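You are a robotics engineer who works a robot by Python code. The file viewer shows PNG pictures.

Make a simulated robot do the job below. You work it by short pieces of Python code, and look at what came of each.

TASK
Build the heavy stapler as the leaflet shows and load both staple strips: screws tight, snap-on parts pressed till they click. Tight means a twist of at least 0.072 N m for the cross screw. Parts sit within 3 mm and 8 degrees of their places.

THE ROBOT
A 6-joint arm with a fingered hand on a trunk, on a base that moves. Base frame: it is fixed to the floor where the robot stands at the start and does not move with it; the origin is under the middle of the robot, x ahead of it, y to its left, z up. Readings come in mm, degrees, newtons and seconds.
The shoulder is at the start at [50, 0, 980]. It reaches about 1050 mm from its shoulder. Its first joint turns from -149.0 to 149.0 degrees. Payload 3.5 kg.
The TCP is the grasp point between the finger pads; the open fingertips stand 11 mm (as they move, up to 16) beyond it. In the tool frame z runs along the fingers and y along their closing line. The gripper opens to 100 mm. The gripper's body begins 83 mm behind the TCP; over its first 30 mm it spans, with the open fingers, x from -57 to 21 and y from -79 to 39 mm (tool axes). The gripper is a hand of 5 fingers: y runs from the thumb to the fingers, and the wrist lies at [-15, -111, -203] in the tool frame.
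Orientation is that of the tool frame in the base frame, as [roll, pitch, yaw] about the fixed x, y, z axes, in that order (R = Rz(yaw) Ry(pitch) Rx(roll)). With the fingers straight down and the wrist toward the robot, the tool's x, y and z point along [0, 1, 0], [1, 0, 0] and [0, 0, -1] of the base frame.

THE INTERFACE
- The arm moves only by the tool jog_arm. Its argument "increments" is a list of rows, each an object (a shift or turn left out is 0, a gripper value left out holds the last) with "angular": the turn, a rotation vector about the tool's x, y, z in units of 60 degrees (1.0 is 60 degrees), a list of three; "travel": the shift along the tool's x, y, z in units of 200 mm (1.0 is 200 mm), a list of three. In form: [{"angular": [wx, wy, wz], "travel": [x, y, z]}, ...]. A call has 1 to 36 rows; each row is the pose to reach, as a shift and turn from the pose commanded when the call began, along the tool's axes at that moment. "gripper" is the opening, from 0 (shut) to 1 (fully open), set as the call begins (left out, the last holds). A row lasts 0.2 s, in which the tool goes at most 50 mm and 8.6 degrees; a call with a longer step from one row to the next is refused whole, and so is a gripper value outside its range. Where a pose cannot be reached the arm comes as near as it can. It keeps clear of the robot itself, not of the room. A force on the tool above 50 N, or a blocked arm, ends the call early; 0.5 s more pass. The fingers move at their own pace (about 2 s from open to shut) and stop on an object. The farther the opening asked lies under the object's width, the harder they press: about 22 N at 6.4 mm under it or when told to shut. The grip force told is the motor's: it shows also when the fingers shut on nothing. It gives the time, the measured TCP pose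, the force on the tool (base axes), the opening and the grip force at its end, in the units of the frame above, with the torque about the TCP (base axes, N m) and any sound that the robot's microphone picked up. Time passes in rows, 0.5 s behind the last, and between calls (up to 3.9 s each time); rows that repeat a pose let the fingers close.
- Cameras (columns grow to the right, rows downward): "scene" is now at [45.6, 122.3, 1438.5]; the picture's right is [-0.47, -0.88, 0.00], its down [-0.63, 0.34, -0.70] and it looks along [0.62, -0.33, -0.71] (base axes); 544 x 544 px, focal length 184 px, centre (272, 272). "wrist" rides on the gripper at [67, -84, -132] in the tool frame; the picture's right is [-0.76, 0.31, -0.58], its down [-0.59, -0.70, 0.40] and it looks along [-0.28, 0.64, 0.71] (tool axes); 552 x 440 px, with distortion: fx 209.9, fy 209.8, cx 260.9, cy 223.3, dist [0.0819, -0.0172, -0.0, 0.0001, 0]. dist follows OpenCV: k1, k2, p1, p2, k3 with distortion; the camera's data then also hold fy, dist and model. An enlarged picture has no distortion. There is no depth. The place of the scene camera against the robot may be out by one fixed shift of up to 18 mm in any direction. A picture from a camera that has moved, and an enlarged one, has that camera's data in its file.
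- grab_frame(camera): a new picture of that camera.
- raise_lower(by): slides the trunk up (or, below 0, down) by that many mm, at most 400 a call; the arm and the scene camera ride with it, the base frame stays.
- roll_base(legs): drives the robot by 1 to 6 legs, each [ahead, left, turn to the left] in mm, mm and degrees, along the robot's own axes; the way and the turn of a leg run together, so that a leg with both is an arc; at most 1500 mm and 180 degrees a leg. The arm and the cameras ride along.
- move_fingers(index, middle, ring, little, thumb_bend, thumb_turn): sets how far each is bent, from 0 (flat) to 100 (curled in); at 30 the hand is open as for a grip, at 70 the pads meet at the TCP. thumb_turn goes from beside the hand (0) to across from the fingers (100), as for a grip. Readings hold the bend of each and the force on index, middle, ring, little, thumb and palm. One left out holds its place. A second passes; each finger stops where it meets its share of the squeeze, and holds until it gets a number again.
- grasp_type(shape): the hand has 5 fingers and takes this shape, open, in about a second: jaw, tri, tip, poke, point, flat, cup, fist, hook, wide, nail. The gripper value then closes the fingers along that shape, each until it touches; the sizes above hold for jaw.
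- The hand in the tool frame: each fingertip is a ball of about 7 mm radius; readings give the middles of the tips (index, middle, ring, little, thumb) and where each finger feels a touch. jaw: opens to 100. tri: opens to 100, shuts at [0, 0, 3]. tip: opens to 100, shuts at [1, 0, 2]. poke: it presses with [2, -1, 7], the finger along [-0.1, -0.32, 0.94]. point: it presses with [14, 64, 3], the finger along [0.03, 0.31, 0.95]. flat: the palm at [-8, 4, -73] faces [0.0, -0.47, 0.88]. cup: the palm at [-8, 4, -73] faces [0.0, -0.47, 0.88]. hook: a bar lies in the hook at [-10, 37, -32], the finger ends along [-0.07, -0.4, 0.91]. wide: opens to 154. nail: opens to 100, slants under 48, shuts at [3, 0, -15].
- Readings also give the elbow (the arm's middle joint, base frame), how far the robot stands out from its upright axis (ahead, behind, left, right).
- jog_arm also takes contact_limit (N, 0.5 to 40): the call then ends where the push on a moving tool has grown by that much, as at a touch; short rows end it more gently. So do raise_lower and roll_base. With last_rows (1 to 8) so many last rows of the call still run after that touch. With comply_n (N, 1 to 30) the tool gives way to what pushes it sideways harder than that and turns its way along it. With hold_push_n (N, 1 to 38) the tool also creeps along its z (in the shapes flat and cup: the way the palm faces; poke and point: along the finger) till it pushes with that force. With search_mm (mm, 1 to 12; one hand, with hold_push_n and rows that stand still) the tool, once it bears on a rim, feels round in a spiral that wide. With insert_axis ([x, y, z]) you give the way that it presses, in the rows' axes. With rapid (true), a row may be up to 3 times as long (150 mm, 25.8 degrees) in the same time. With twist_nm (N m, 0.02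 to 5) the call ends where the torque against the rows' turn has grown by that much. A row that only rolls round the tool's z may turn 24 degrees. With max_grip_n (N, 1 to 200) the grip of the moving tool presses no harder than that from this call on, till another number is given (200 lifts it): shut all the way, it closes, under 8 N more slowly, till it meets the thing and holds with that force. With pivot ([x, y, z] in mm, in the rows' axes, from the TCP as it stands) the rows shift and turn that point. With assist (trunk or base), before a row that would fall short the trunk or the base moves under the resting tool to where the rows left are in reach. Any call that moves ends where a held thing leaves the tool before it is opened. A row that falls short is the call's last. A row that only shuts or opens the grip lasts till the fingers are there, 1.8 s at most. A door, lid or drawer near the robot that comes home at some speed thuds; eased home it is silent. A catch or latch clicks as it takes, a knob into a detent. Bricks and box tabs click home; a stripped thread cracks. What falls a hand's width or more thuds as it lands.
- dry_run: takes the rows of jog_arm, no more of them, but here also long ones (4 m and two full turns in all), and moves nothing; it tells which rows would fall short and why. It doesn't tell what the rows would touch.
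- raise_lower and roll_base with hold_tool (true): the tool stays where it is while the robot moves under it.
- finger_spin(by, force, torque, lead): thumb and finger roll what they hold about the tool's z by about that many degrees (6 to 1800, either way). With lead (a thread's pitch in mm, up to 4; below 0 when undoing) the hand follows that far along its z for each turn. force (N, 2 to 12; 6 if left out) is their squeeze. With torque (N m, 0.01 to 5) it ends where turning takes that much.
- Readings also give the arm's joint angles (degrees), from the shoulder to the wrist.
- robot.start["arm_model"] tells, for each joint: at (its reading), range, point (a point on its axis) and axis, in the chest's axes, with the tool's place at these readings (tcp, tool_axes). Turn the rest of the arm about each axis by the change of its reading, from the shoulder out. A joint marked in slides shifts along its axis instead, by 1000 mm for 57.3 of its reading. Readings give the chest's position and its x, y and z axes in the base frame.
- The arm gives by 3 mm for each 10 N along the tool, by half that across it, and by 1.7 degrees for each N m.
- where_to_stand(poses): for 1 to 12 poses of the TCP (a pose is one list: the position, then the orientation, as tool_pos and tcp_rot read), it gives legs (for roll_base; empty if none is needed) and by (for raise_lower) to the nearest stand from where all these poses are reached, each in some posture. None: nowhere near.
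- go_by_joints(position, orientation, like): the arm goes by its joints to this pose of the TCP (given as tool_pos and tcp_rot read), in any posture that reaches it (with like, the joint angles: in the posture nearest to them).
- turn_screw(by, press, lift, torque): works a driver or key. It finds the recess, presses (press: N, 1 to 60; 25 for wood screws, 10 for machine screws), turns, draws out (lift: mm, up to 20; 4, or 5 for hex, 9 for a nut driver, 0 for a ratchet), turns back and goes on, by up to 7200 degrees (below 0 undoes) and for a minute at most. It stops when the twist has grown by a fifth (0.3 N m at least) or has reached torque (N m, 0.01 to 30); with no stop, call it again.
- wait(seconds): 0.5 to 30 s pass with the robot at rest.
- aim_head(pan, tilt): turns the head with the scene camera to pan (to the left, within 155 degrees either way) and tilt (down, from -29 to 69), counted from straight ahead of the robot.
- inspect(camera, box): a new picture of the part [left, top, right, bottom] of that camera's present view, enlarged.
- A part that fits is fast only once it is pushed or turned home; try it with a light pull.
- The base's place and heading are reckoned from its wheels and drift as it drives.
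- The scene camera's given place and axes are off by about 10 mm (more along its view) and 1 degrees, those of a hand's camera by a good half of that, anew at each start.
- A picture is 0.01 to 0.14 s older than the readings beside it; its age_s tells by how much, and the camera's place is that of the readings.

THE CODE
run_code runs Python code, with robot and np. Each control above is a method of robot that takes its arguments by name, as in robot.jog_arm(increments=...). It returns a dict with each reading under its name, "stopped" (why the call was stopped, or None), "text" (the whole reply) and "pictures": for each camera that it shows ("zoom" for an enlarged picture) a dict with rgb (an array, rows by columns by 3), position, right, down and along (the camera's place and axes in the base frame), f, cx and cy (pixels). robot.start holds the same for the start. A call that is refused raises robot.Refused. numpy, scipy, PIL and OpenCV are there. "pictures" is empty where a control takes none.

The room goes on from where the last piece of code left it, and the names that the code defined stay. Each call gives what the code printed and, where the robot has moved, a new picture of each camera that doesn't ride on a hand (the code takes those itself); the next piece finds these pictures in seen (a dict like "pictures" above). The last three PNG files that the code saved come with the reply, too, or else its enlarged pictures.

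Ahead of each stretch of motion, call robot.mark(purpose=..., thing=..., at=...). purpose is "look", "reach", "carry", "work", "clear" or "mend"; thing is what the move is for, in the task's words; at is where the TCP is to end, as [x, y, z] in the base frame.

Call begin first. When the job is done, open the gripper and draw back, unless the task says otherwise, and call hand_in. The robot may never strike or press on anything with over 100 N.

Request:
begin()

```text
The code runs in /workdir/runs/start0.
time_s: 0.0
tool_pos: [560.2, 263.6, 1120.7]
tcp_rot: [179.8, 0.0, 90.0]
ft_force: [0.6, -0.8, -0.1]
wrist_torque: [0.01, -0.01, 0.0]
grip_width: 99.8
gripper_force: 0.1
shape: jaw
bend: [30.0, 30.0, 30.0, 30.0, 30.0, 98.0]
finger forces: [0.1, 0.1, 0.0, 0.0, 0.0, 0.0]
fingertips: [[6.2, 55.6, -0.3], [-10.2, 57.0, 3.6], [-28.1, 57.1, -0.5], [-42.8, 52.7, -21.7], [0.1, -57.9, 3.2]]
joint angles: [-31.8, 126.2, 0.0, 5.9, -18.5, -93.4, 25.2]
elbow: [382.4, 204.5, 1266.2]
trunk travel left (down, up): [-475.0, 235.0]
robot x, y, heading: [1.4, -0.3, 0.0]
stands out: [630.0, 310.0, 349.0, 310.0]
chest position: [-1.4, 0.8, 980.1]
chest axes: [[1.0, 0.0, 0.0009], [0.0, 1.0, -0.0012], [-0.0009, 0.0012, 1.0]]
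head pan, tilt: [-28.2, 45.3]
at 0 s; pictures: scene
```

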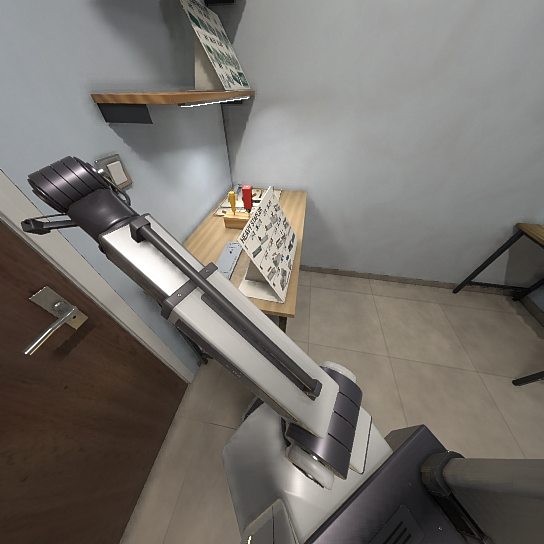

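```python
import json
print({k:v for k,v in robot.start.items() if k not in('pictures','text')})
from PIL import Image
def save(p,name):
    Image.fromarray(p['rgb']).save(name)
r=robot.inspect(camera='scene',box=[190,170,330,310]); z=r['pictures']['zoom']; save(z,'a.png')
print({k:v for k,v in z.items() if k!='rgb'}, z['rgb'].shape)
r=robot.inspect(camera='scene',box=[160,0,270,110]); z=r['pictures']['zoom']; save(z,'b.png')
r=robot.grab_frame(camera='wrist'); w=r['pictures']['wrist']; save(w,'c.png')
print({k:v for k,v in w.items() if k!='rgb'})
print({k:v for k,v in robot.start['pictures']['scene'].items() if k!='rgb'})
```

```text
{'stopped': None, 'time_s': 0.0, 'tool_pos': [560.2, 263.6, 1120.7], 'tcp_rot': [179.8, 0.0, 90.0], 'ft_force': [0.6, -0.8, -0.1], 'wrist_torque': [0.01, -0.01, 0.0], 'grip_width': 99.8, 'gripper_force': 0.1, 'shape': 'jaw', 'bend': [30.0, 30.0, 30.0, 30.0, 30.0, 98.0], 'finger forces': [0.1, 0.1, 0.0, 0.0, 0.0, 0.0], 'fingertips': [[6.2, 55.6, -0.3], [-10.2, 57.0, 3.6], [-28.1, 57.1, -0.5], [-42.8, 52.7, -21.7], [0.1, -57.9, 3.2]], 'joint angles': [-31.8, 126.2, 0.0, 5.9, -18.5, -93.4, 25.2], 'elbow': [382.4, 204.5, 1266.2], 'trunk travel left (down, up)': [-475.0, 235.0], 'robot x, y, heading': [1.4, -0.3, 0.0], 'stands out': [630.0, 310.0, 349.0, 310.0], 'chest position': [-1.4, 0.8, 980.1], 'chest axes': [[1.0, 0.0, 0.0009], [0.0, 1.0, -0.0012], [-0.0009, 0.0012, 1.0]], 'head pan, tilt': [-28.2, 45.3], 'arm_model': {'at': [-31.79, 126.19, 0.0, 5.86, -18.51, -93.36, 25.22], 'range': [[-147.0, 147.0], [38.0, 138.0], [0.0, 0.0], [0.0, 19.0], [-164.0, 164.0], [-115.0, 115.0], [-172.0, 172.0]], 'point': [[50.8, -1.0, -129.7], [50.9, -1.2, 0.3], [298.0, 151.6, 212.8], [382.0, 203.5, 285.0], [382.0, 203.5, 285.0], [450.6, 246.0, 344.0], [489.7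, 246.1, 292.1]], 'axis': [[-0.0009, 0.0012, -1.0], [0.5269, -0.85, -0.0015], [0.0, 0.0, 0.0], [0.6865, 0.4245, 0.5904], [0.6865, 0.4245, 0.5904], [0.3405, -0.9051, 0.2548], [0.6012, 0.0012, -0.7991]], 'slides': [False, False, False, True, False, False, False], 'tcp': [561.7, 261.3, 141.0], 'tool_axes': [[0.0001, 1.0, 0.0015], [1.0, -0.0001, -0.0008], [-0.0008, 0.0015, -1.0]]}}
{'position': array([  45.6,  122.3, 1438.5]), 'right': array([-4.732e-01, -8.810e-01,  6.000e-04]), 'down': array([-0.6256,  0.3355, -0.7043]), 'along': array([ 0.6203, -0.3336, -0.7099]), 'f': 716.5, 'cx': 318.6, 'cy': 396.3, 'age_s': 0.036} (544, 544, 3)
{'position': array([ 476.1,  331.3, 1253.2]), 'right': array([ 0.3072, -0.7559,  0.5781]), 'down': array([-0.7025, -0.5899, -0.398 ]), 'along': array([ 0.6419, -0.2839, -0.7123]), 'f': 209.9, 'cx': 260.9, 'cy': 223.3, 'fy': 209.8, 'dist': array([ 0.0819, -0.0172, -0.    ,  0.0001,  0.    ]), 'model': 'radial', 'age_s': 0.029}
{'position': array([  45.6,  122.3, 1438.5]), 'right': array([-4.732e-01, -8.810e-01,  6.000e-04]), 'down': array([-0.6256,  0.3355, -0.7043]), 'along': array([ 0.6203, -0.3336, -0.7099]), 'f': 184.4, 'cx': 272.0, 'cy': 272.0, 'age_s': 0.036}
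at 0 s; pictures: a.png, b.png, c.png
```

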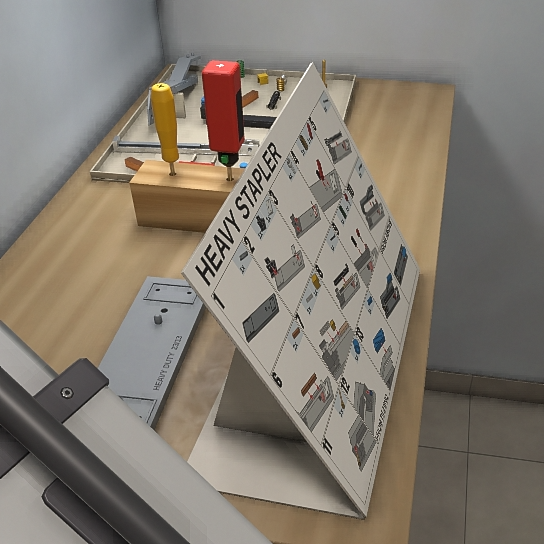

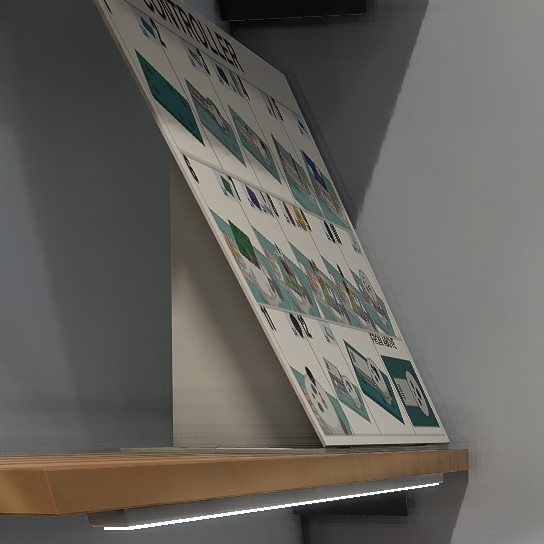

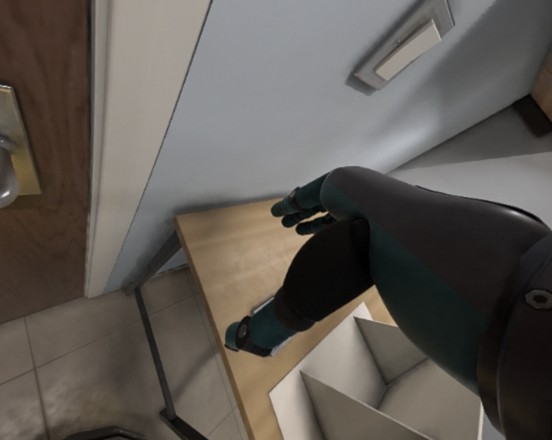

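```python
import cv2
from scipy.spatial.transform import Rotation as Rot
np.set_printoptions(precision=1,suppress=True)
def ray(p,u,v):
    fx=p['f']; fy=p.get('fy',fx)
    if 'dist' in p and p['dist'] is not None and np.any(p['dist']):
        K=np.array([[fx,0,p['cx']],[0,fy,p['cy']],[0,0,1.]])
        x,y=cv2.undistortPoints(np.array([[[u,v]]],float),K,np.array(p['dist'],float))[0,0]
    else:
        x=(u-p['cx'])/fx; y=(v-p['cy'])/fy
    d=np.array(p['along'])+x*np.array(p['right'])+y*np.array(p['down'])
    return np.array(p['position'],float),d/np.linalg.norm(d)
def onz(p,u,v,z):
    o,d=ray(p,u,v); return o+d*(z-o[2])/d[2]
def proj(p,X):
    X=np.atleast_2d(np.array(X,float))-np.array(p['position'])
    c=np.stack([X@p['right'],X@p['down'],X@p['along']],1)
    x=c[:,0]/c[:,2]; y=c[:,1]/c[:,2]
    if 'dist' in p and p['dist'] is not None:
        k1,k2,p1,p2,k3=p['dist']; r2=x*x+y*y; s=1+k1*r2+k2*r2*r2+k3*r2**3
        x,y=x*s+2*p1*x*y+p2*(r2+2*x*x), y*s+p1*(r2+2*y*y)+2*p2*x*y
    return np.stack([x*p['f']+p['cx'],y*p.get('fy',p['f'])+p['cy']],1)
def tri(*obs):
    A=np.zeros((3,3));b=np.zeros(3);L=[]
    for p,u,v in obs:
        o,d=ray(p,u,v);M=np.eye(3)-np.outer(d,d);A+=M;b+=M@o;L.append((o,M))
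    X=np.linalg.solve(A,b);return X,[round(float(np.linalg.norm(M@(X-o))),1) for o,M in L]
S0=robot.start['pictures']['scene'];W0=w
for uv in [(300,268),(400,279),(500,291),(200,365),(187,382),(455,291),(517,383),(120,543)]:
    print(uv,onz(S0,*uv,0))
for z in (700,750,800,850):
    print(z,[onz(S0,*uv,z) for uv in [(306,192),(294,315),(232,190),(185,240)]], onz(W0,176,215,z), onz(W0,255,438,z))
print(onz(W0,130,291,0),onz(W0,168,413,0), onz(W0,92,297,0))
im=Image.fromarray(S0['rgb']).resize((1088,1088),Image.LANCZOS); im.save('a.png')
r=robot.inspect(camera='scene',box=[215,175,290,250]); z=r['pictures']['zoom']; save(z,'b.png'); Z0=z
r=robot.inspect(camera='scene',box=[200,230,320,350]); z=r['pictures']['zoom']; save(z,'c.png'); Z1=z
```

```text
(300, 268) [1209.6 -860.8    0. ]
(400, 279) [  569.4 -1699.5     0. ]
(500, 291) [   -8.2 -2432.5     0. ]
(200, 365) [706.6 364.8   0. ]
(187, 382) [637.7 469.3   0. ]
(455, 291) [  204.3 -2036.4     0. ]
(517, 383) [ -443.2 -1530.9     0. ]
(120, 543) [120.6 852.2   0. ]
700 [array([ 1515.3, -1049.8,   700. ]), array([ 398.7, -182.3,  700. ]), array([1908.7, -420.5,  700. ]), array([1241.5,  152.2,  700. ])] [802.1 355.8 700. ] [454.4 -83.1 700. ]
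750 [array([1415.8, -970.5,  750. ]), array([ 374.8, -161.6,  750. ]), array([1782.5, -383.8,  750. ]), array([1160.5,  150.2,  750. ])] [772.6 353.6 750. ] [456.3 -45.7 750. ]
800 [array([1316.3, -891.1,  800. ]), array([ 350.9, -141. ,  800. ]), array([1656.4, -347. ,  800. ]), array([1079.6,  148.2,  800. ])] [743.2 351.4 800. ] [458.3  -8.2 800. ]
850 [array([1216.8, -811.8,  850. ]), array([ 327. , -120.4,  850. ]), array([1530.3, -310.3,  850. ]), array([998.6, 146.2, 850. ])] [713.7 349.2 850. ] [460.3  29.2 850. ]
[727.1 318.6   0. ] [ 393.  -125.5    0. ] [642.2 427.1   0. ]
at 0 s; pictures: a.png, b.png, c.png
```

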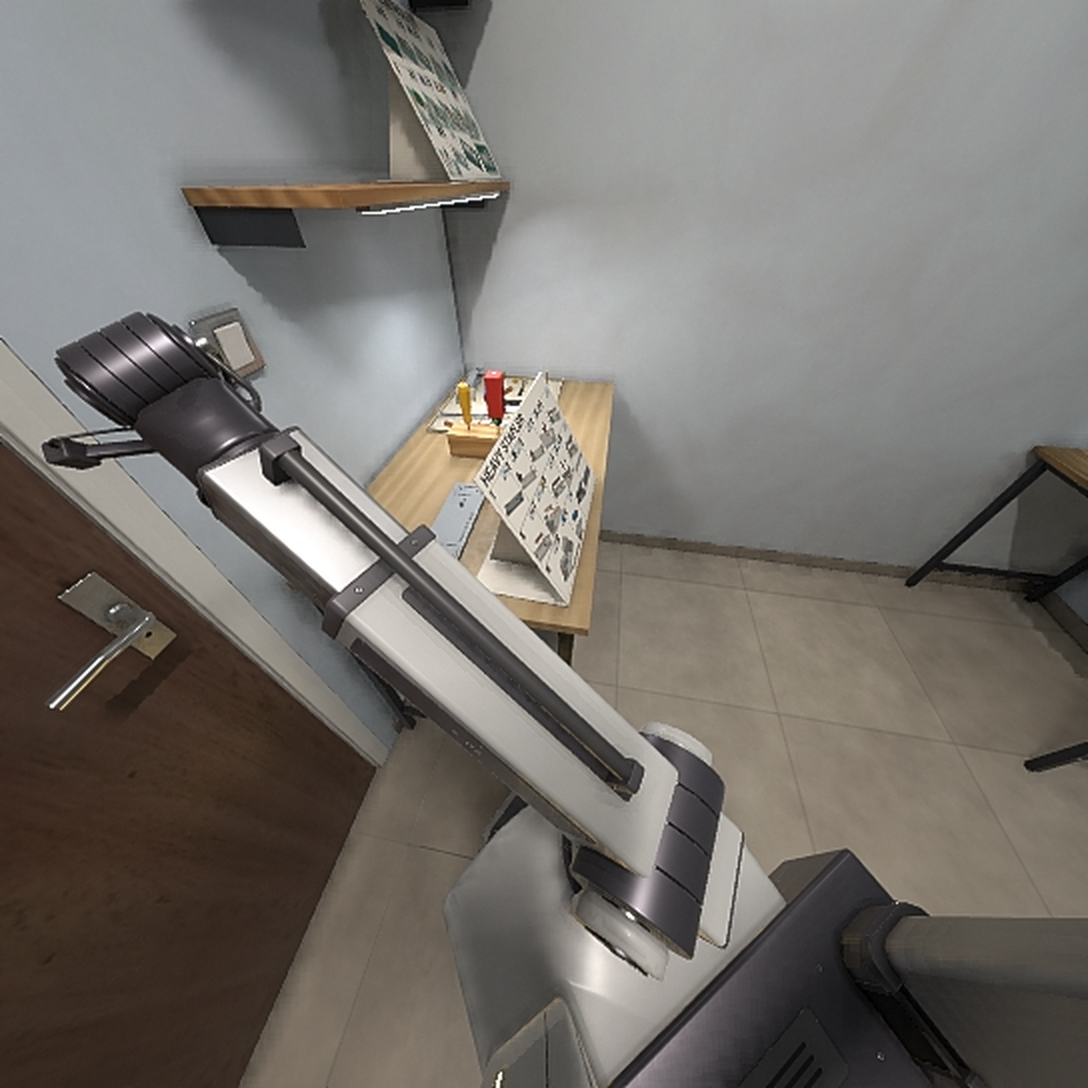

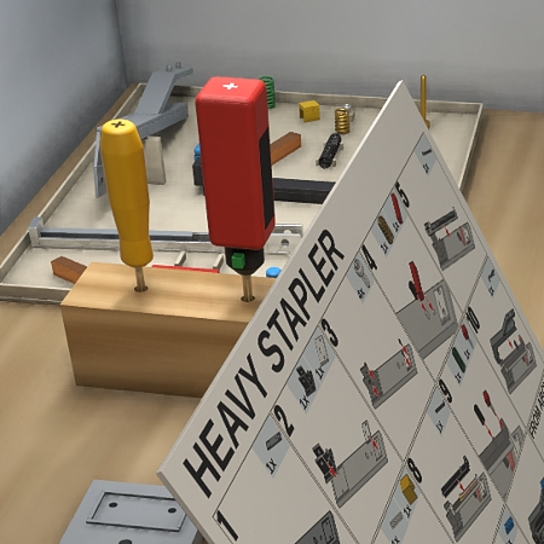

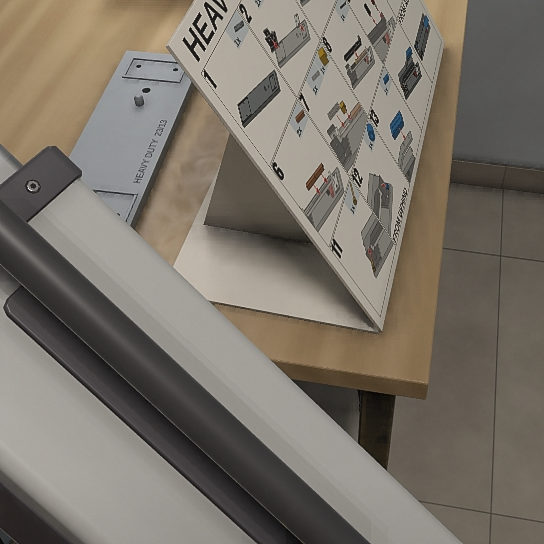

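```python
th=np.radians(-37.85); U=np.array([np.cos(th),np.sin(th),0]); V=np.array([-np.sin(th),np.cos(th),0])
def uv(X): return np.array([X@U,X@V,X[2]])
Za=robot.inspect(camera='scene',box=[190,170,330,310])['pictures']['zoom']
for n,(a,b) in dict(leaf_nf=(367,517),leaf_ff=(422,272),leaf_nb=(185,490),plate_fl=(147,277),plate_fr=(205,281),plate_nr=(150,428),block_l=(138,226),block_r=(215,232),tray_nl=(91,178),tray_fr=(355,77),tray_fl=(168,68),tab_fr=(453,86),tab_fl=(165,65)).items():
    print(n,uv(onz(Za,a,b,850)))
print(uv(onz(Z1,428,385,850)))
print('wrist'); 
for a,b in [(176,215),(255,438),(270,390),(363,302),(290,198)]: print(uv(onz(W0,a,b,850)))
for a,b in [(455,291),(517,383),(543,375)]: print(uv(onz(S0,a,b,0)))
print(tri((Z1,174,264),(W0,270,390)), tri((Z1,174,264),(W0,363,302)))
r=robot.inspect(camera='wrist',box=[170,200,450,440]); z=r['pictures']['zoom']; save(z,'a.png')
r=robot.inspect(camera='scene',box=[235,185,305,255]); z=r['pictures']['zoom']; save(z,'b.png')
r=robot.inspect(camera='scene',box=[235,235,305,305]); z=r['pictures']['zoom']; save(z,'c.png')
```

```text
leaf_nf [378.5 146.3 850. ]
leaf_ff [802.2 120.1 850. ]
leaf_nb [380.5 334.  850. ]
plate_fl [726.4 495.  850. ]
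plate_fr [730.9 413.2 850. ]
plate_nr [456.6 397.6 850. ]
block_l [848.9 551.8 850. ]
block_r [852.4 432.5 850. ]
tray_nl [976.1 678.8 850. ]
tray_fr [1469.1  303.   850. ]
tray_fl [1450.1  700.3  850. ]
tab_fr [1456.9  100.9  850. ]
tab_fl [1465.   711.8  850. ]
[332.6 104.1 850. ]
wrist
[349.3 713.6 850. ]
[345.5 305.5 850. ]
[401.7 337.8 850. ]
[825.3 311.2 850. ]
[725.8 706.2 850. ]
[ 1410.8 -1482.7     0. ]
[  589.4 -1480.8     0. ]
[  677.2 -1700.1     0. ]
(array([527.4,  19.9, 859.3]), [7.0, 7.0]) (array([576.8,  28.2, 979.3]), [109.9, 109.9])
at 0 s; pictures: a.png, b.png, c.png
```

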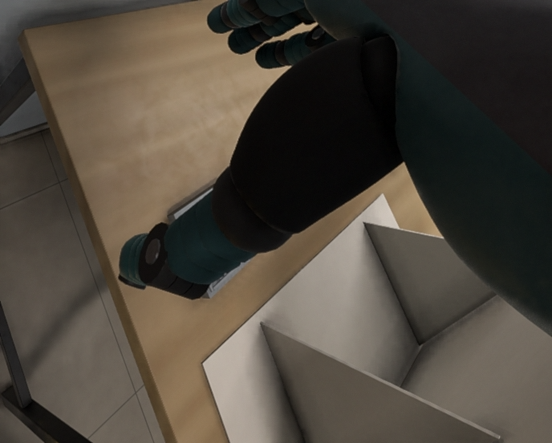

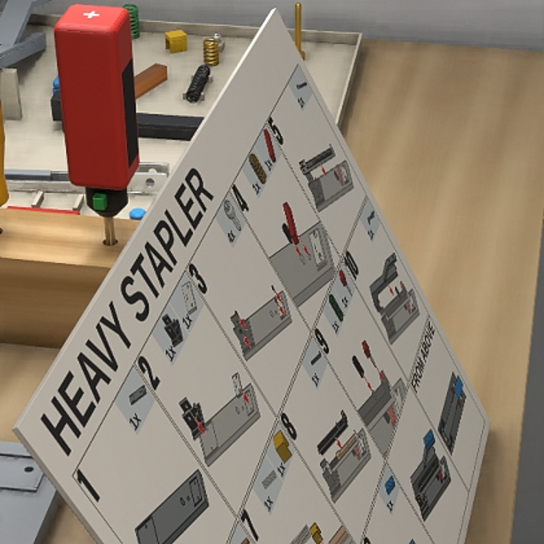

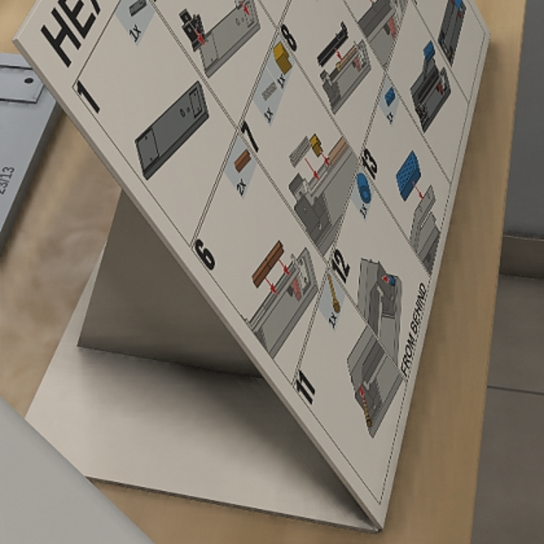

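```python
def onplane(p,u,v,n,c):
    o,d=ray(p,u,v); return o+d*(c-o@n)/(d@n)
print('leaf top near',uv(onplane(Za,184,274,U,385)),'far',uv(onplane(Za,312,63,U,800)))
for uu in (375,385,395): print(uv(onplane(Za,184,274,U,uu)))
for uu in (780,800,820): print(uv(onplane(Za,312,63,U,uu)))
c=uv(onplane(S0,91,94,V,715));print('shelf',c)
print(uv(onplane(S0,165,92,U,c[0])), uv(onz(S0,255,91,c[2])))
print('switch',uv(onplane(S0,115,172,V,715)),'handle',uv(onplane(S0,28,352,V,670)),uv(onplane(S0,72,312,V,670)))
r=robot.inspect(camera='scene',box=[80,40,270,230]); z=r['pictures']['zoom']; save(z,'a.png')
r=robot.inspect(camera='scene',box=[200,344,400,544]); z=r['pictures']['zoom']; save(z,'b.png')
# rectify the leaflet
P0=onz(Za,367,517,855);P1=onz(Za,422,272,855)
ex=(P1-P0)/np.linalg.norm(P1-P0)
P2=onplane(Za,184,274,ex,P0@ex);P3=onplane(Za,312,63,ex,P1@ex)
print(uv(P0),uv(P1),uv(P2),uv(P3),np.linalg.norm(P1-P0),np.linalg.norm(P2-P0))
```

```text
leaf top near [ 385.   299.4 1118.9] far [ 800.   274.2 1123.6]
[ 375.   295.3 1126.5]
[ 385.   299.4 1118.9]
[ 395.   303.5 1111.4]
[ 780.   270.6 1131.1]
[ 800.   274.2 1123.6]
[ 820.   277.7 1116.1]
shelf [ 554.5  715.  1423.4]
[ 554.5  497.8 1428. ] [1065.7  387.3 1423.4]
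switch [ 499.8  715.  1248.6] handle [  28.6  670.  1034. ] [ 130.9  670.  1032.8]
[375.  146.1 855. ] [795.1 120.1 855. ] [ 384.5  299.2 1119.3] [ 804.6  275.  1121.8] 420.8636489008327 305.6336184149078
at 0 s; pictures: a.png, b.png
```

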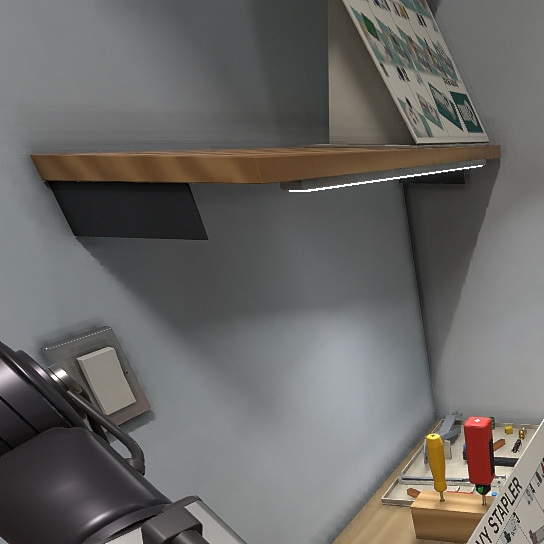

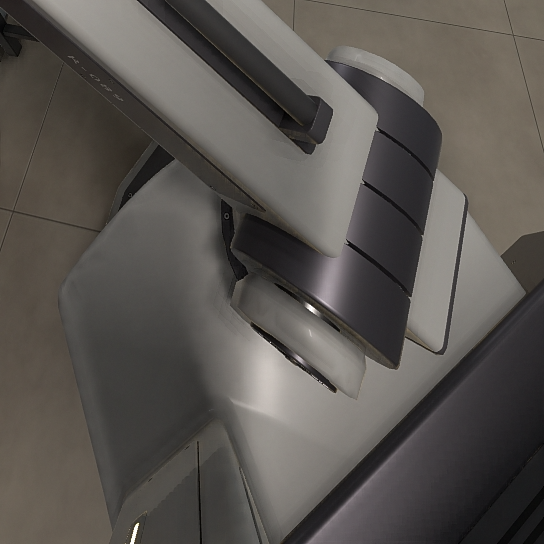

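```python
last=dict(robot.start)
def basepose():
    x,y,h=last['robot x, y, heading']; return np.array([x,y,0.]),h
def leg(p0,h0,p1,h1):
    a=np.radians(h0); d=np.array(p1)[:2]-np.array(p0)[:2]
    d=np.array([np.cos(a)*d[0]+np.sin(a)*d[1],-np.sin(a)*d[0]+np.cos(a)*d[1]])
    t=np.radians(h1-h0)
    if abs(t)>1e-4:
        Vm=np.array([[np.sin(t),-(1-np.cos(t))],[1-np.cos(t),np.sin(t)]])/t
        d=np.linalg.solve(Vm,d)
    return [float(d[0]),float(d[1]),float(h1-h0)]
def B(u,v,z=0): return u*U+v*V+np.array([0,0,z])
H0=90-37.85
p0,h0=basepose()
legs=[leg(p0,h0,B(0,-290),H0),leg(B(0,-290),H0,B(400,-290),H0)]
print(legs)
robot.mark(purpose='look',thing='leaflet',at=list(B(400-264,-290+560,1120)))
last=robot.roll_base(legs=legs); print(last['text'])
last=robot.aim_head(pan=-30,tilt=42); print(last['text'])
```

```text
[[-270.8627165246876, -131.06130510564554, 52.15], [2.842170943040401e-14, -400.0, 0.0]]
time_s: 4.9
tool_pos: [257.8, 144.8, 1121.3]
tcp_rot: [179.9, 0.2, 142.7]
ft_force: [-0.2, -0.6, 0.6]
wrist_torque: [-0.03, 0.01, -0.02]
grip_width: 99.8
gripper_force: 0.0
shape: jaw
bend: [30.0, 30.0, 30.0, 30.0, 30.0, 98.0]
finger forces: [0.0, 0.0, 0.0, 0.0, 0.0, 0.0]
fingertips: [[6.2, 55.6, -0.3], [-10.2, 57.0, 3.6], [-28.1, 57.1, -0.5], [-42.8, 52.7, -21.7], [0.1, -57.9, 3.2]]
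joint angles: [-31.8, 126.2, 0.0, 5.9, -18.6, -93.3, 25.2]
elbow: [195.1, -30.7, 1265.7]
trunk travel left (down, up): [-475.0, 235.0]
robot x, y, heading: [130.3, -459.4, 52.7]
stands out: [630.0, 332.0, 350.0, 317.0]
chest position: [126.3, -461.7, 979.5]
chest axes: [[0.6064, 0.7952, 0.0009], [-0.7952, 0.6064, -0.0015], [-0.0018, 0.0002, 1.0]]
head pan, tilt: [-28.2, 45.3]
time_s: 6.0
tool_pos: [258.0, 144.7, 1121.5]
tcp_rot: [179.9, 0.2, 142.7]
ft_force: [0.1, -0.3, -0.2]
wrist_torque: [0.02, -0.02, -0.02]
grip_width: 99.8
gripper_force: 0.0
shape: jaw
bend: [30.0, 30.0, 30.0, 30.0, 30.0, 98.0]
finger forces: [0.0, 0.0, 0.1, 0.0, 0.1, 0.0]
fingertips: [[6.2, 55.6, -0.3], [-10.2, 57.0, 3.6], [-28.1, 57.1, -0.5], [-42.8, 52.7, -21.7], [0.1, -57.9, 3.2]]
joint angles: [-31.8, 126.2, 0.0, 5.9, -18.6, -93.3, 25.2]
elbow: [195.1, -30.7, 1265.7]
trunk travel left (down, up): [-475.0, 235.0]
robot x, y, heading: [129.9, -459.2, 52.7]
stands out: [630.0, 332.0, 349.0, 317.0]
chest position: [126.2, -461.6, 979.5]
chest axes: [[0.6065, 0.7951, 0.0009], [-0.7951, 0.6065, -0.0012], [-0.0015, 0.0, 1.0]]
head pan, tilt: [-30.1, 42.0]
at 6 s; pictures: scene
```

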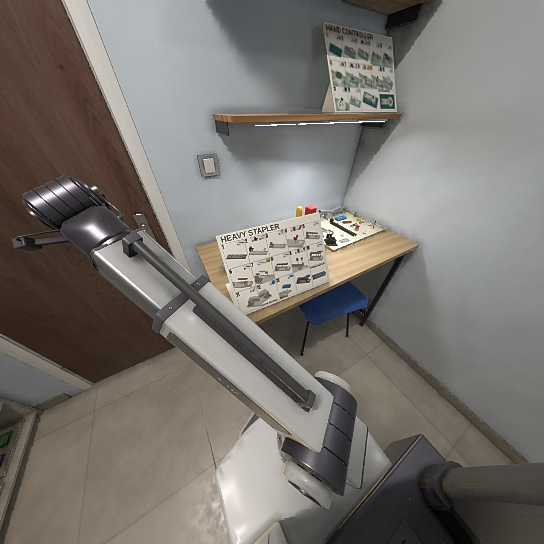

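```python
S1=seen['scene']; print({k:v for k,v in S1.items() if k!='rgb'})
def zoom(cam,box,name=None,scale=1):
    z=robot.inspect(camera=cam,box=[int(round(b)) for b in box])['pictures']['zoom']
    if name:
        im=Image.fromarray(z['rgb'])
        if scale!=1: im=im.resize((int(im.width*scale),int(im.height*scale)),Image.LANCZOS)
        im.save(name)
    return z
ZL=zoom('scene',[210,200,340,330],'a.png',2)
ZL1=zoom('scene',[215,225,295,305],'b.png',2)
ZL2=zoom('scene',[260,210,340,290],'c.png',2)
```

```text
{'position': array([  63.1, -352.1, 1444.7]), 'right': array([ 0.4, -0.9,  0. ]), 'down': array([-0.6, -0.3, -0.7]), 'along': array([ 0.7,  0.3, -0.7]), 'f': 184.4, 'cx': 272.0, 'cy': 272.0, 'age_s': 0.036}
at 6 s; pictures: a.png, b.png, c.png
```

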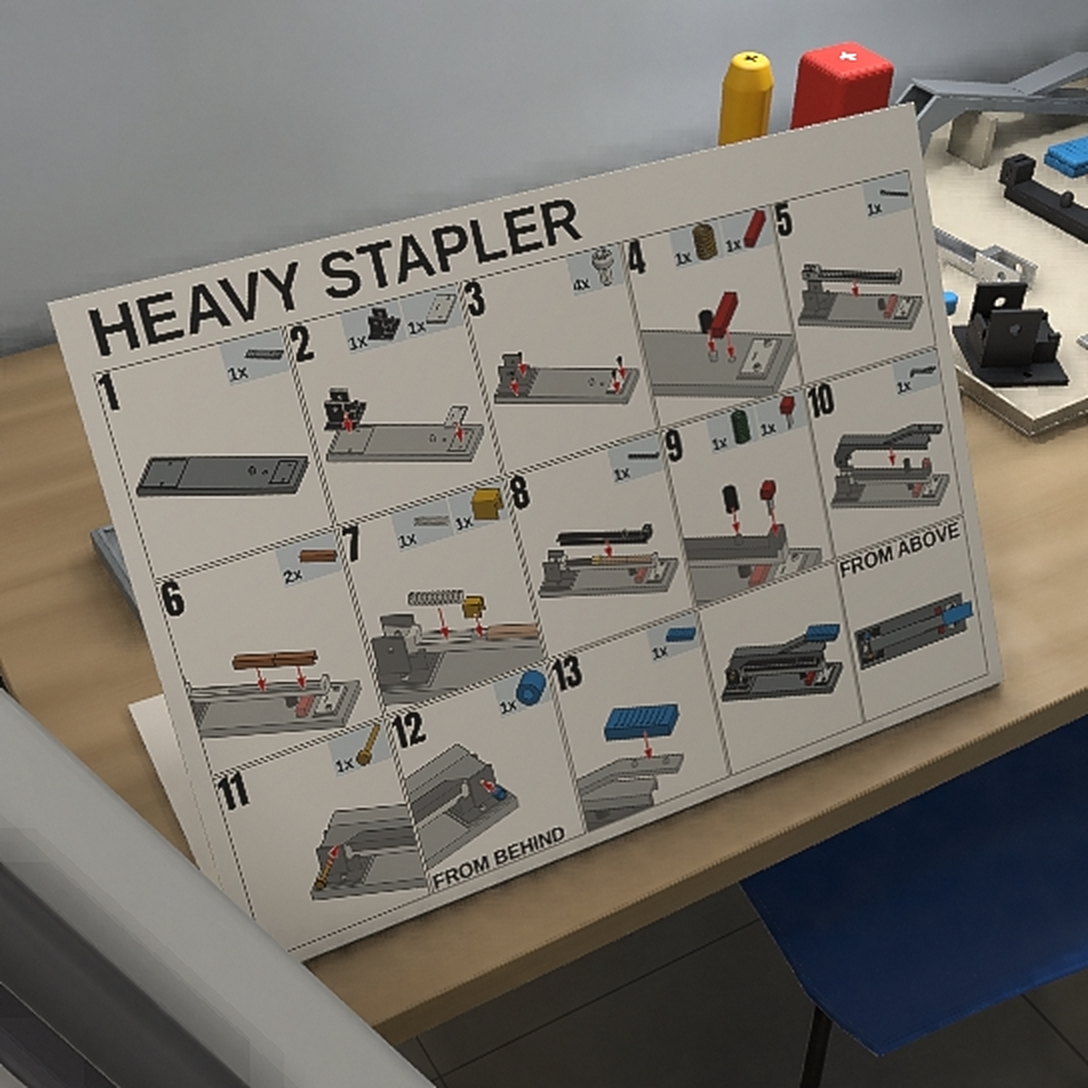

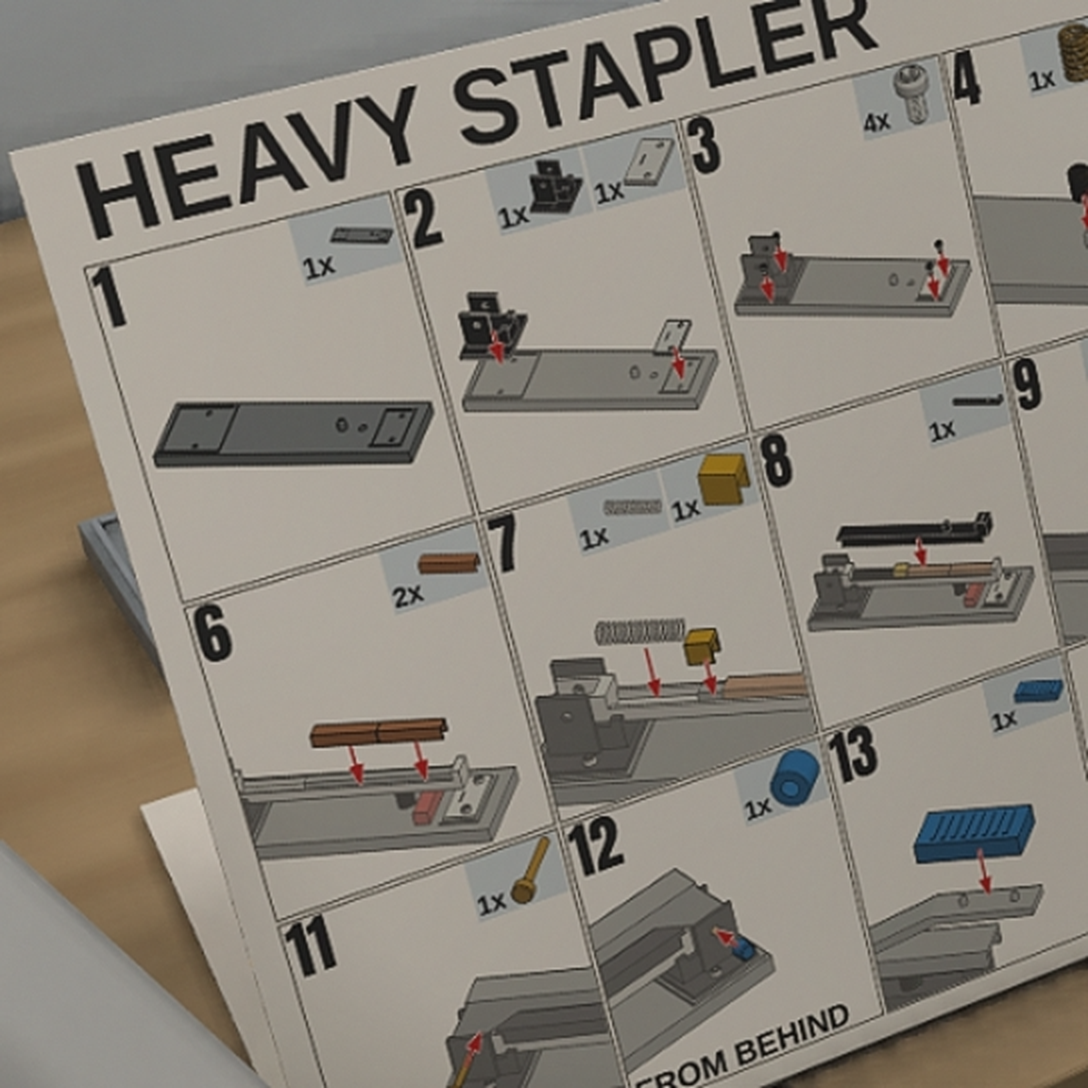

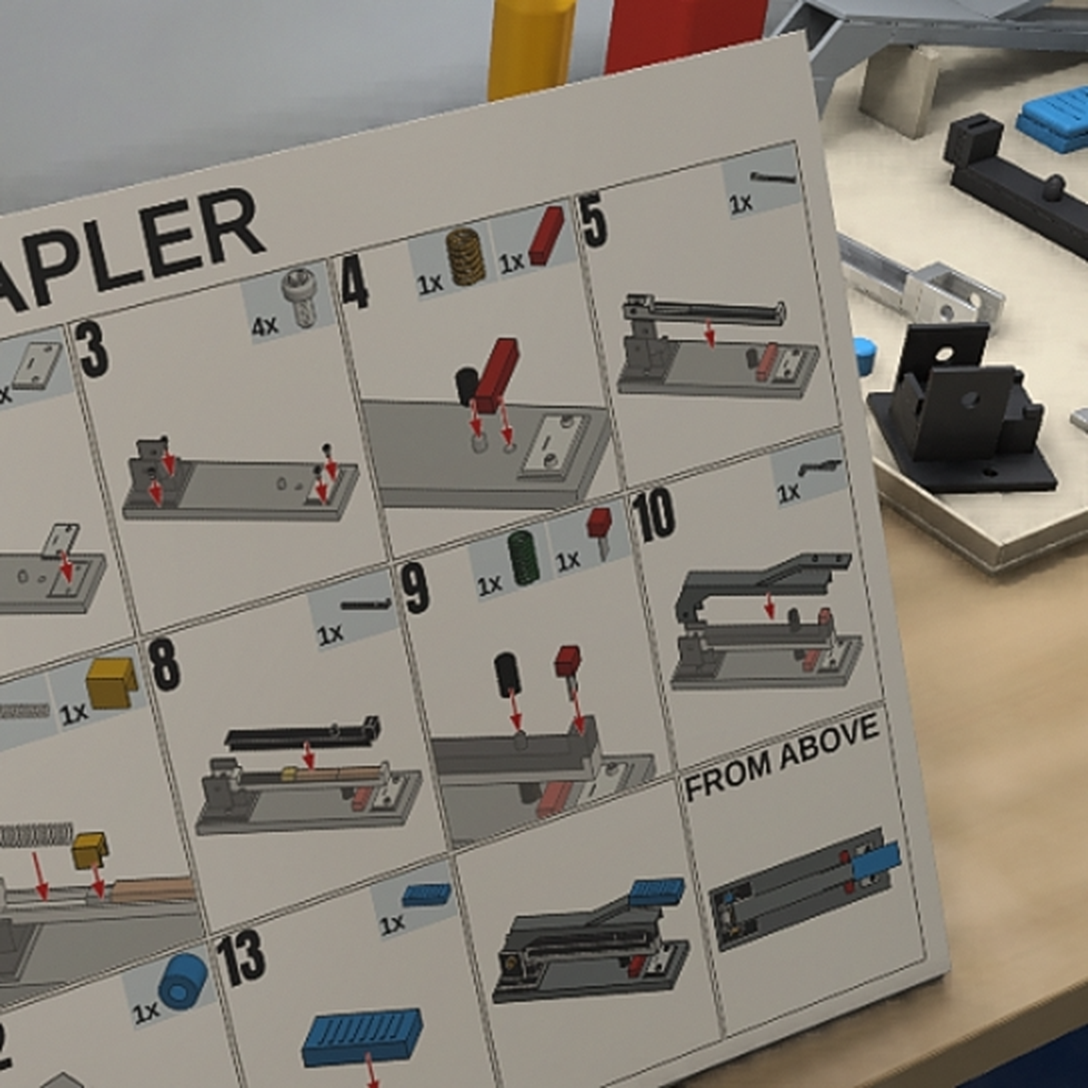

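```python
ZL3=zoom('scene',[228,255,298,325],'a.png',2)
ZT1=zoom('scene',[310,185,390,265],'b.png',2)
ZS=zoom('scene',[280,220,430,370],'c.png',2)
for n,(a,b) in dict(leg1=(303,355),leg2=(347,337),tleg=(363,324),wall=(365,322),wall2=(543,500)).items(): print(n,uv(onz(S1,a,b,0)))
print(uv(onz(S1,419,245,855)),uv(onz(S1,196,246,855)),uv(S1['position']))
```

```text
leg1 [793.  197.3   0. ]
leg2 [1206.7  136.7    0. ]
tleg [1425.5  156.2    0. ]
wall [1457.9  161.4    0. ]
wall2 [1393.8 -963.7    0. ]
[1437.9  119.1  855. ] [324.1 737.8 855. ] [ 265.9 -239.3 1444.7]
at 6 s; pictures: a.png, b.png, c.png
```

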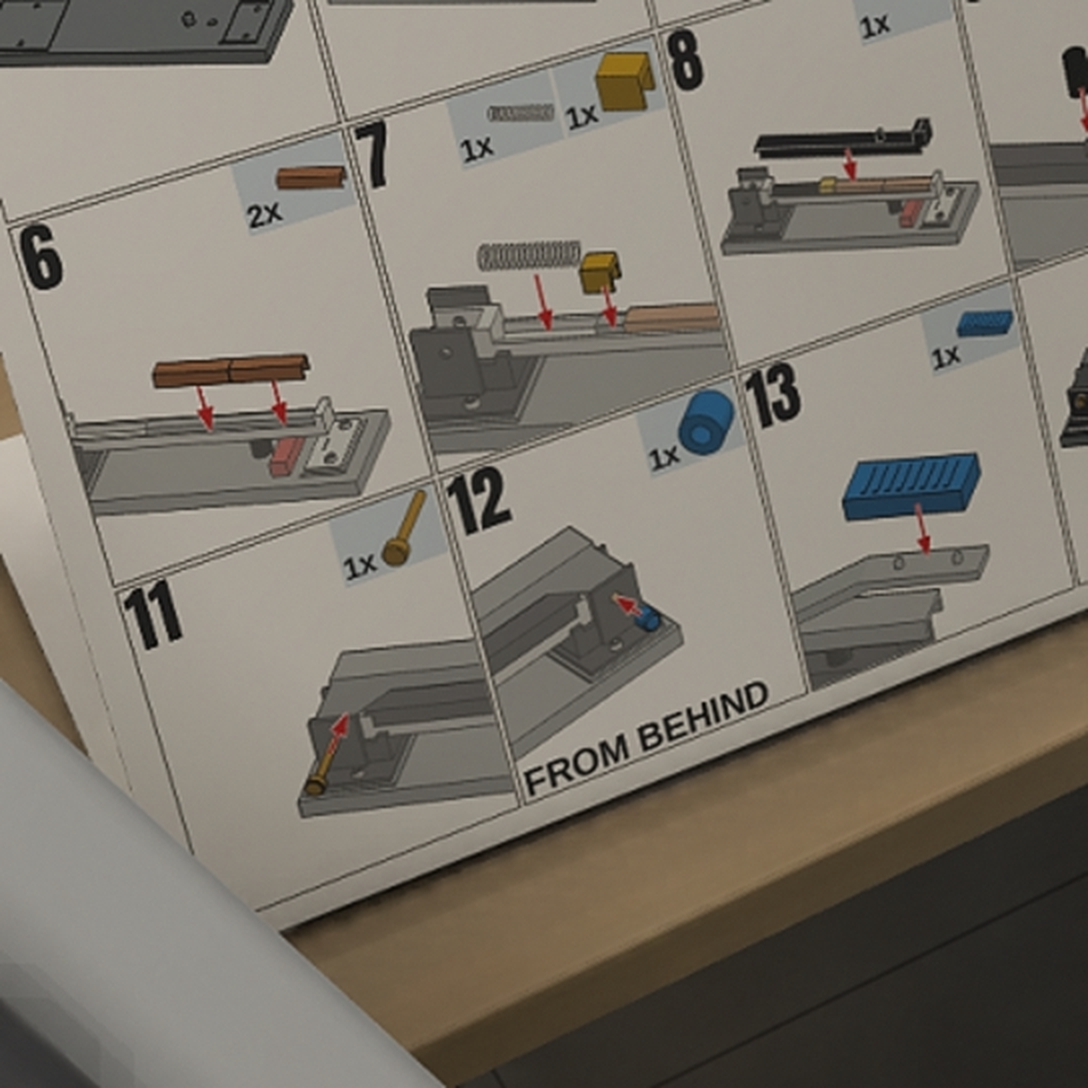

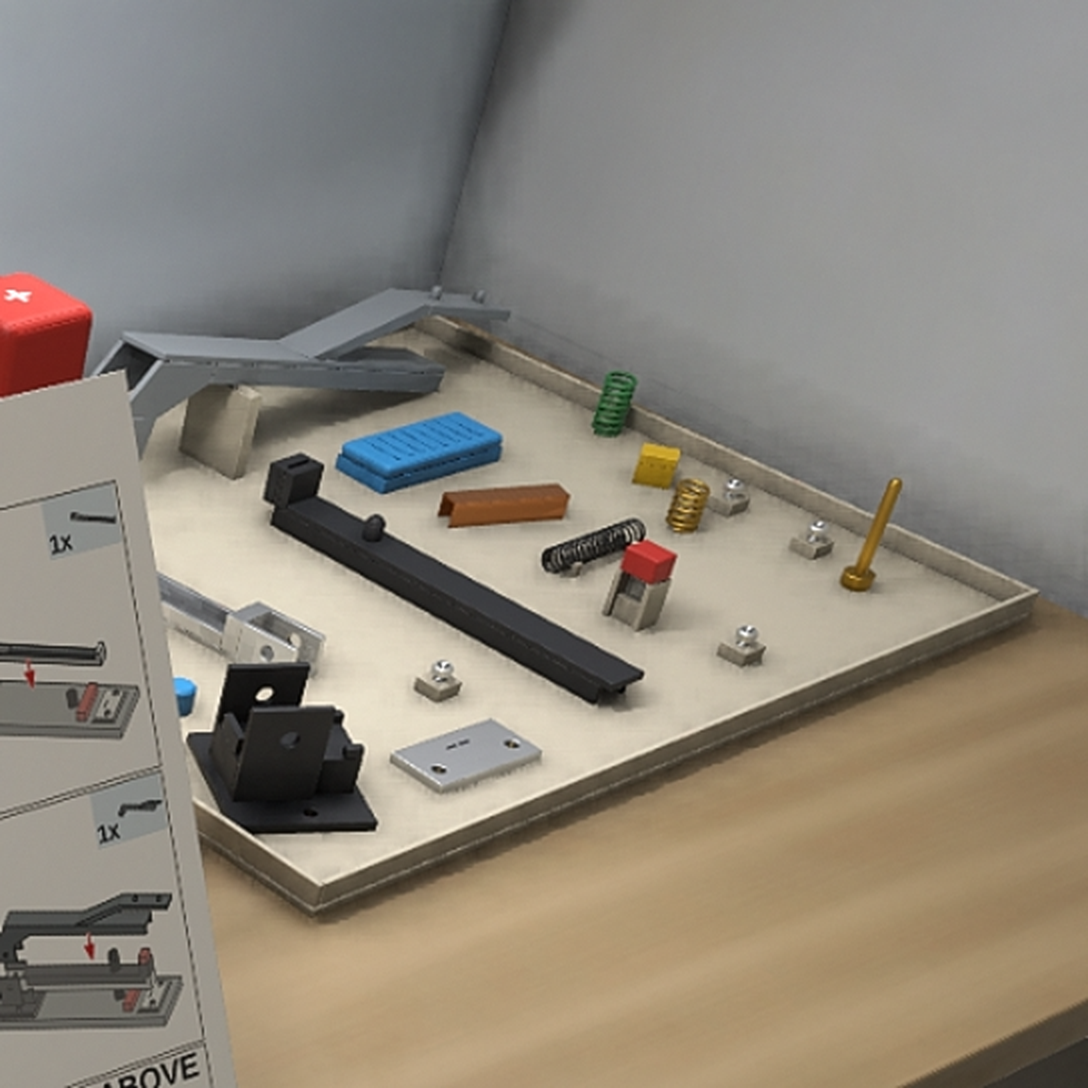

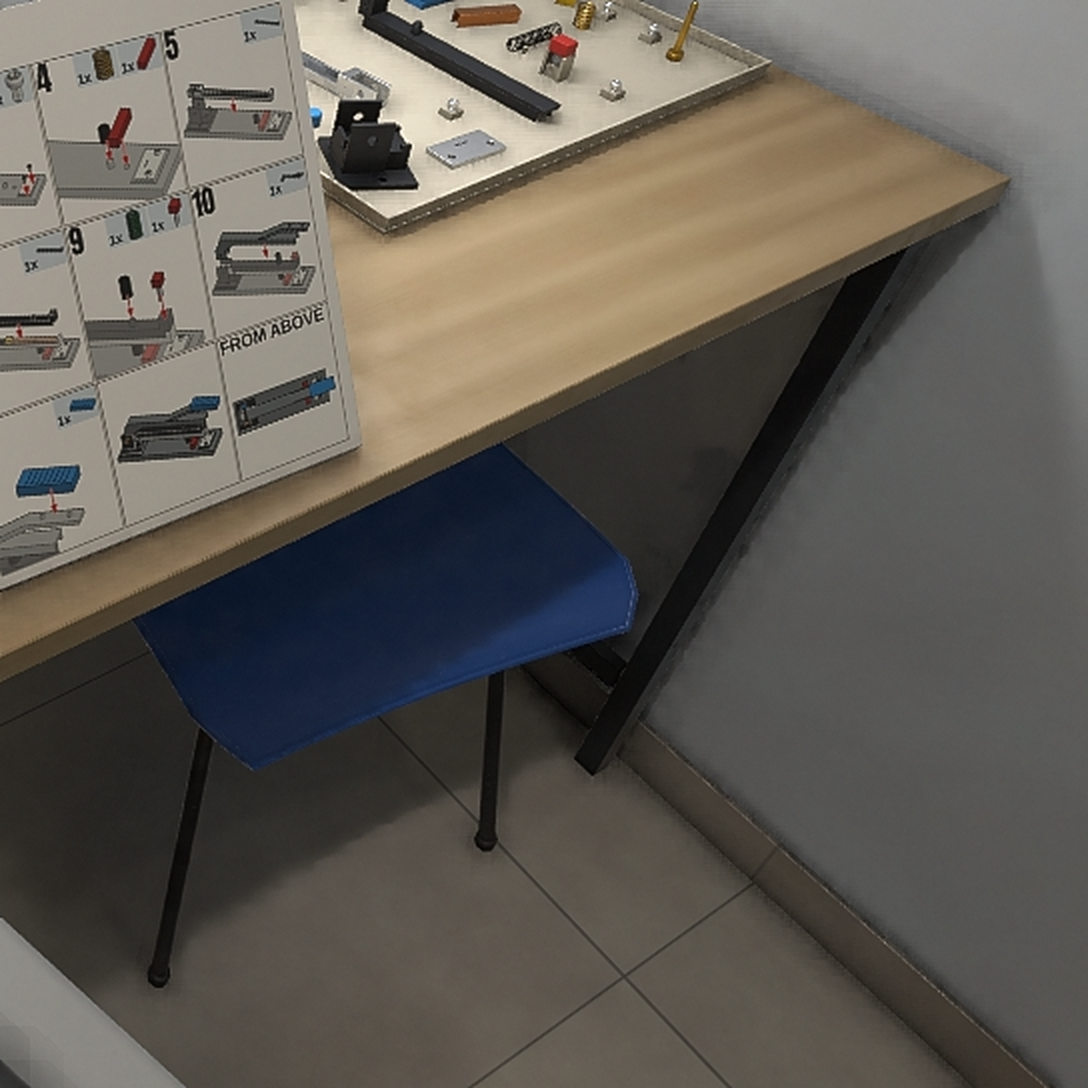

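```python
def avgzoom(cam,box,n=3):
    zs=[robot.inspect(camera=cam,box=[float(b) for b in box])['pictures']['zoom'] for i in range(n)]
    z=dict(zs[0]); z['rgb']=np.mean([q['rgb'].astype(float) for q in zs],0).round().astype(np.uint8); return z
za=avgzoom('scene',[240,228,280,268]); Image.fromarray(za['rgb']).resize((1088,1088),Image.BICUBIC).save('a.png')
zb=avgzoom('scene',[278,222,323,267]); Image.fromarray(zb['rgb']).resize((1088,1088),Image.BICUBIC).save('b.png')
zc=avgzoom('scene',[288,250,333,295]); Image.fromarray(zc['rgb']).resize((1088,1088),Image.BICUBIC).save('c.png')
print(za['f'],za['rgb'].shape)
for zz in (400,450,480): print(uv(onz(ZS,126,385,zz)),uv(onz(ZS,315,315,zz)))
```

```text
2507.7 (544, 544, 3)
[823.2 188.  400. ] [1239.4  127.6  400. ]
[796.5 167.6 450. ] [1192.8  110.1  450. ]
[780.5 155.3 480. ] [1164.9   99.5  480. ]
at 6 s; pictures: a.png, b.png, c.png
```

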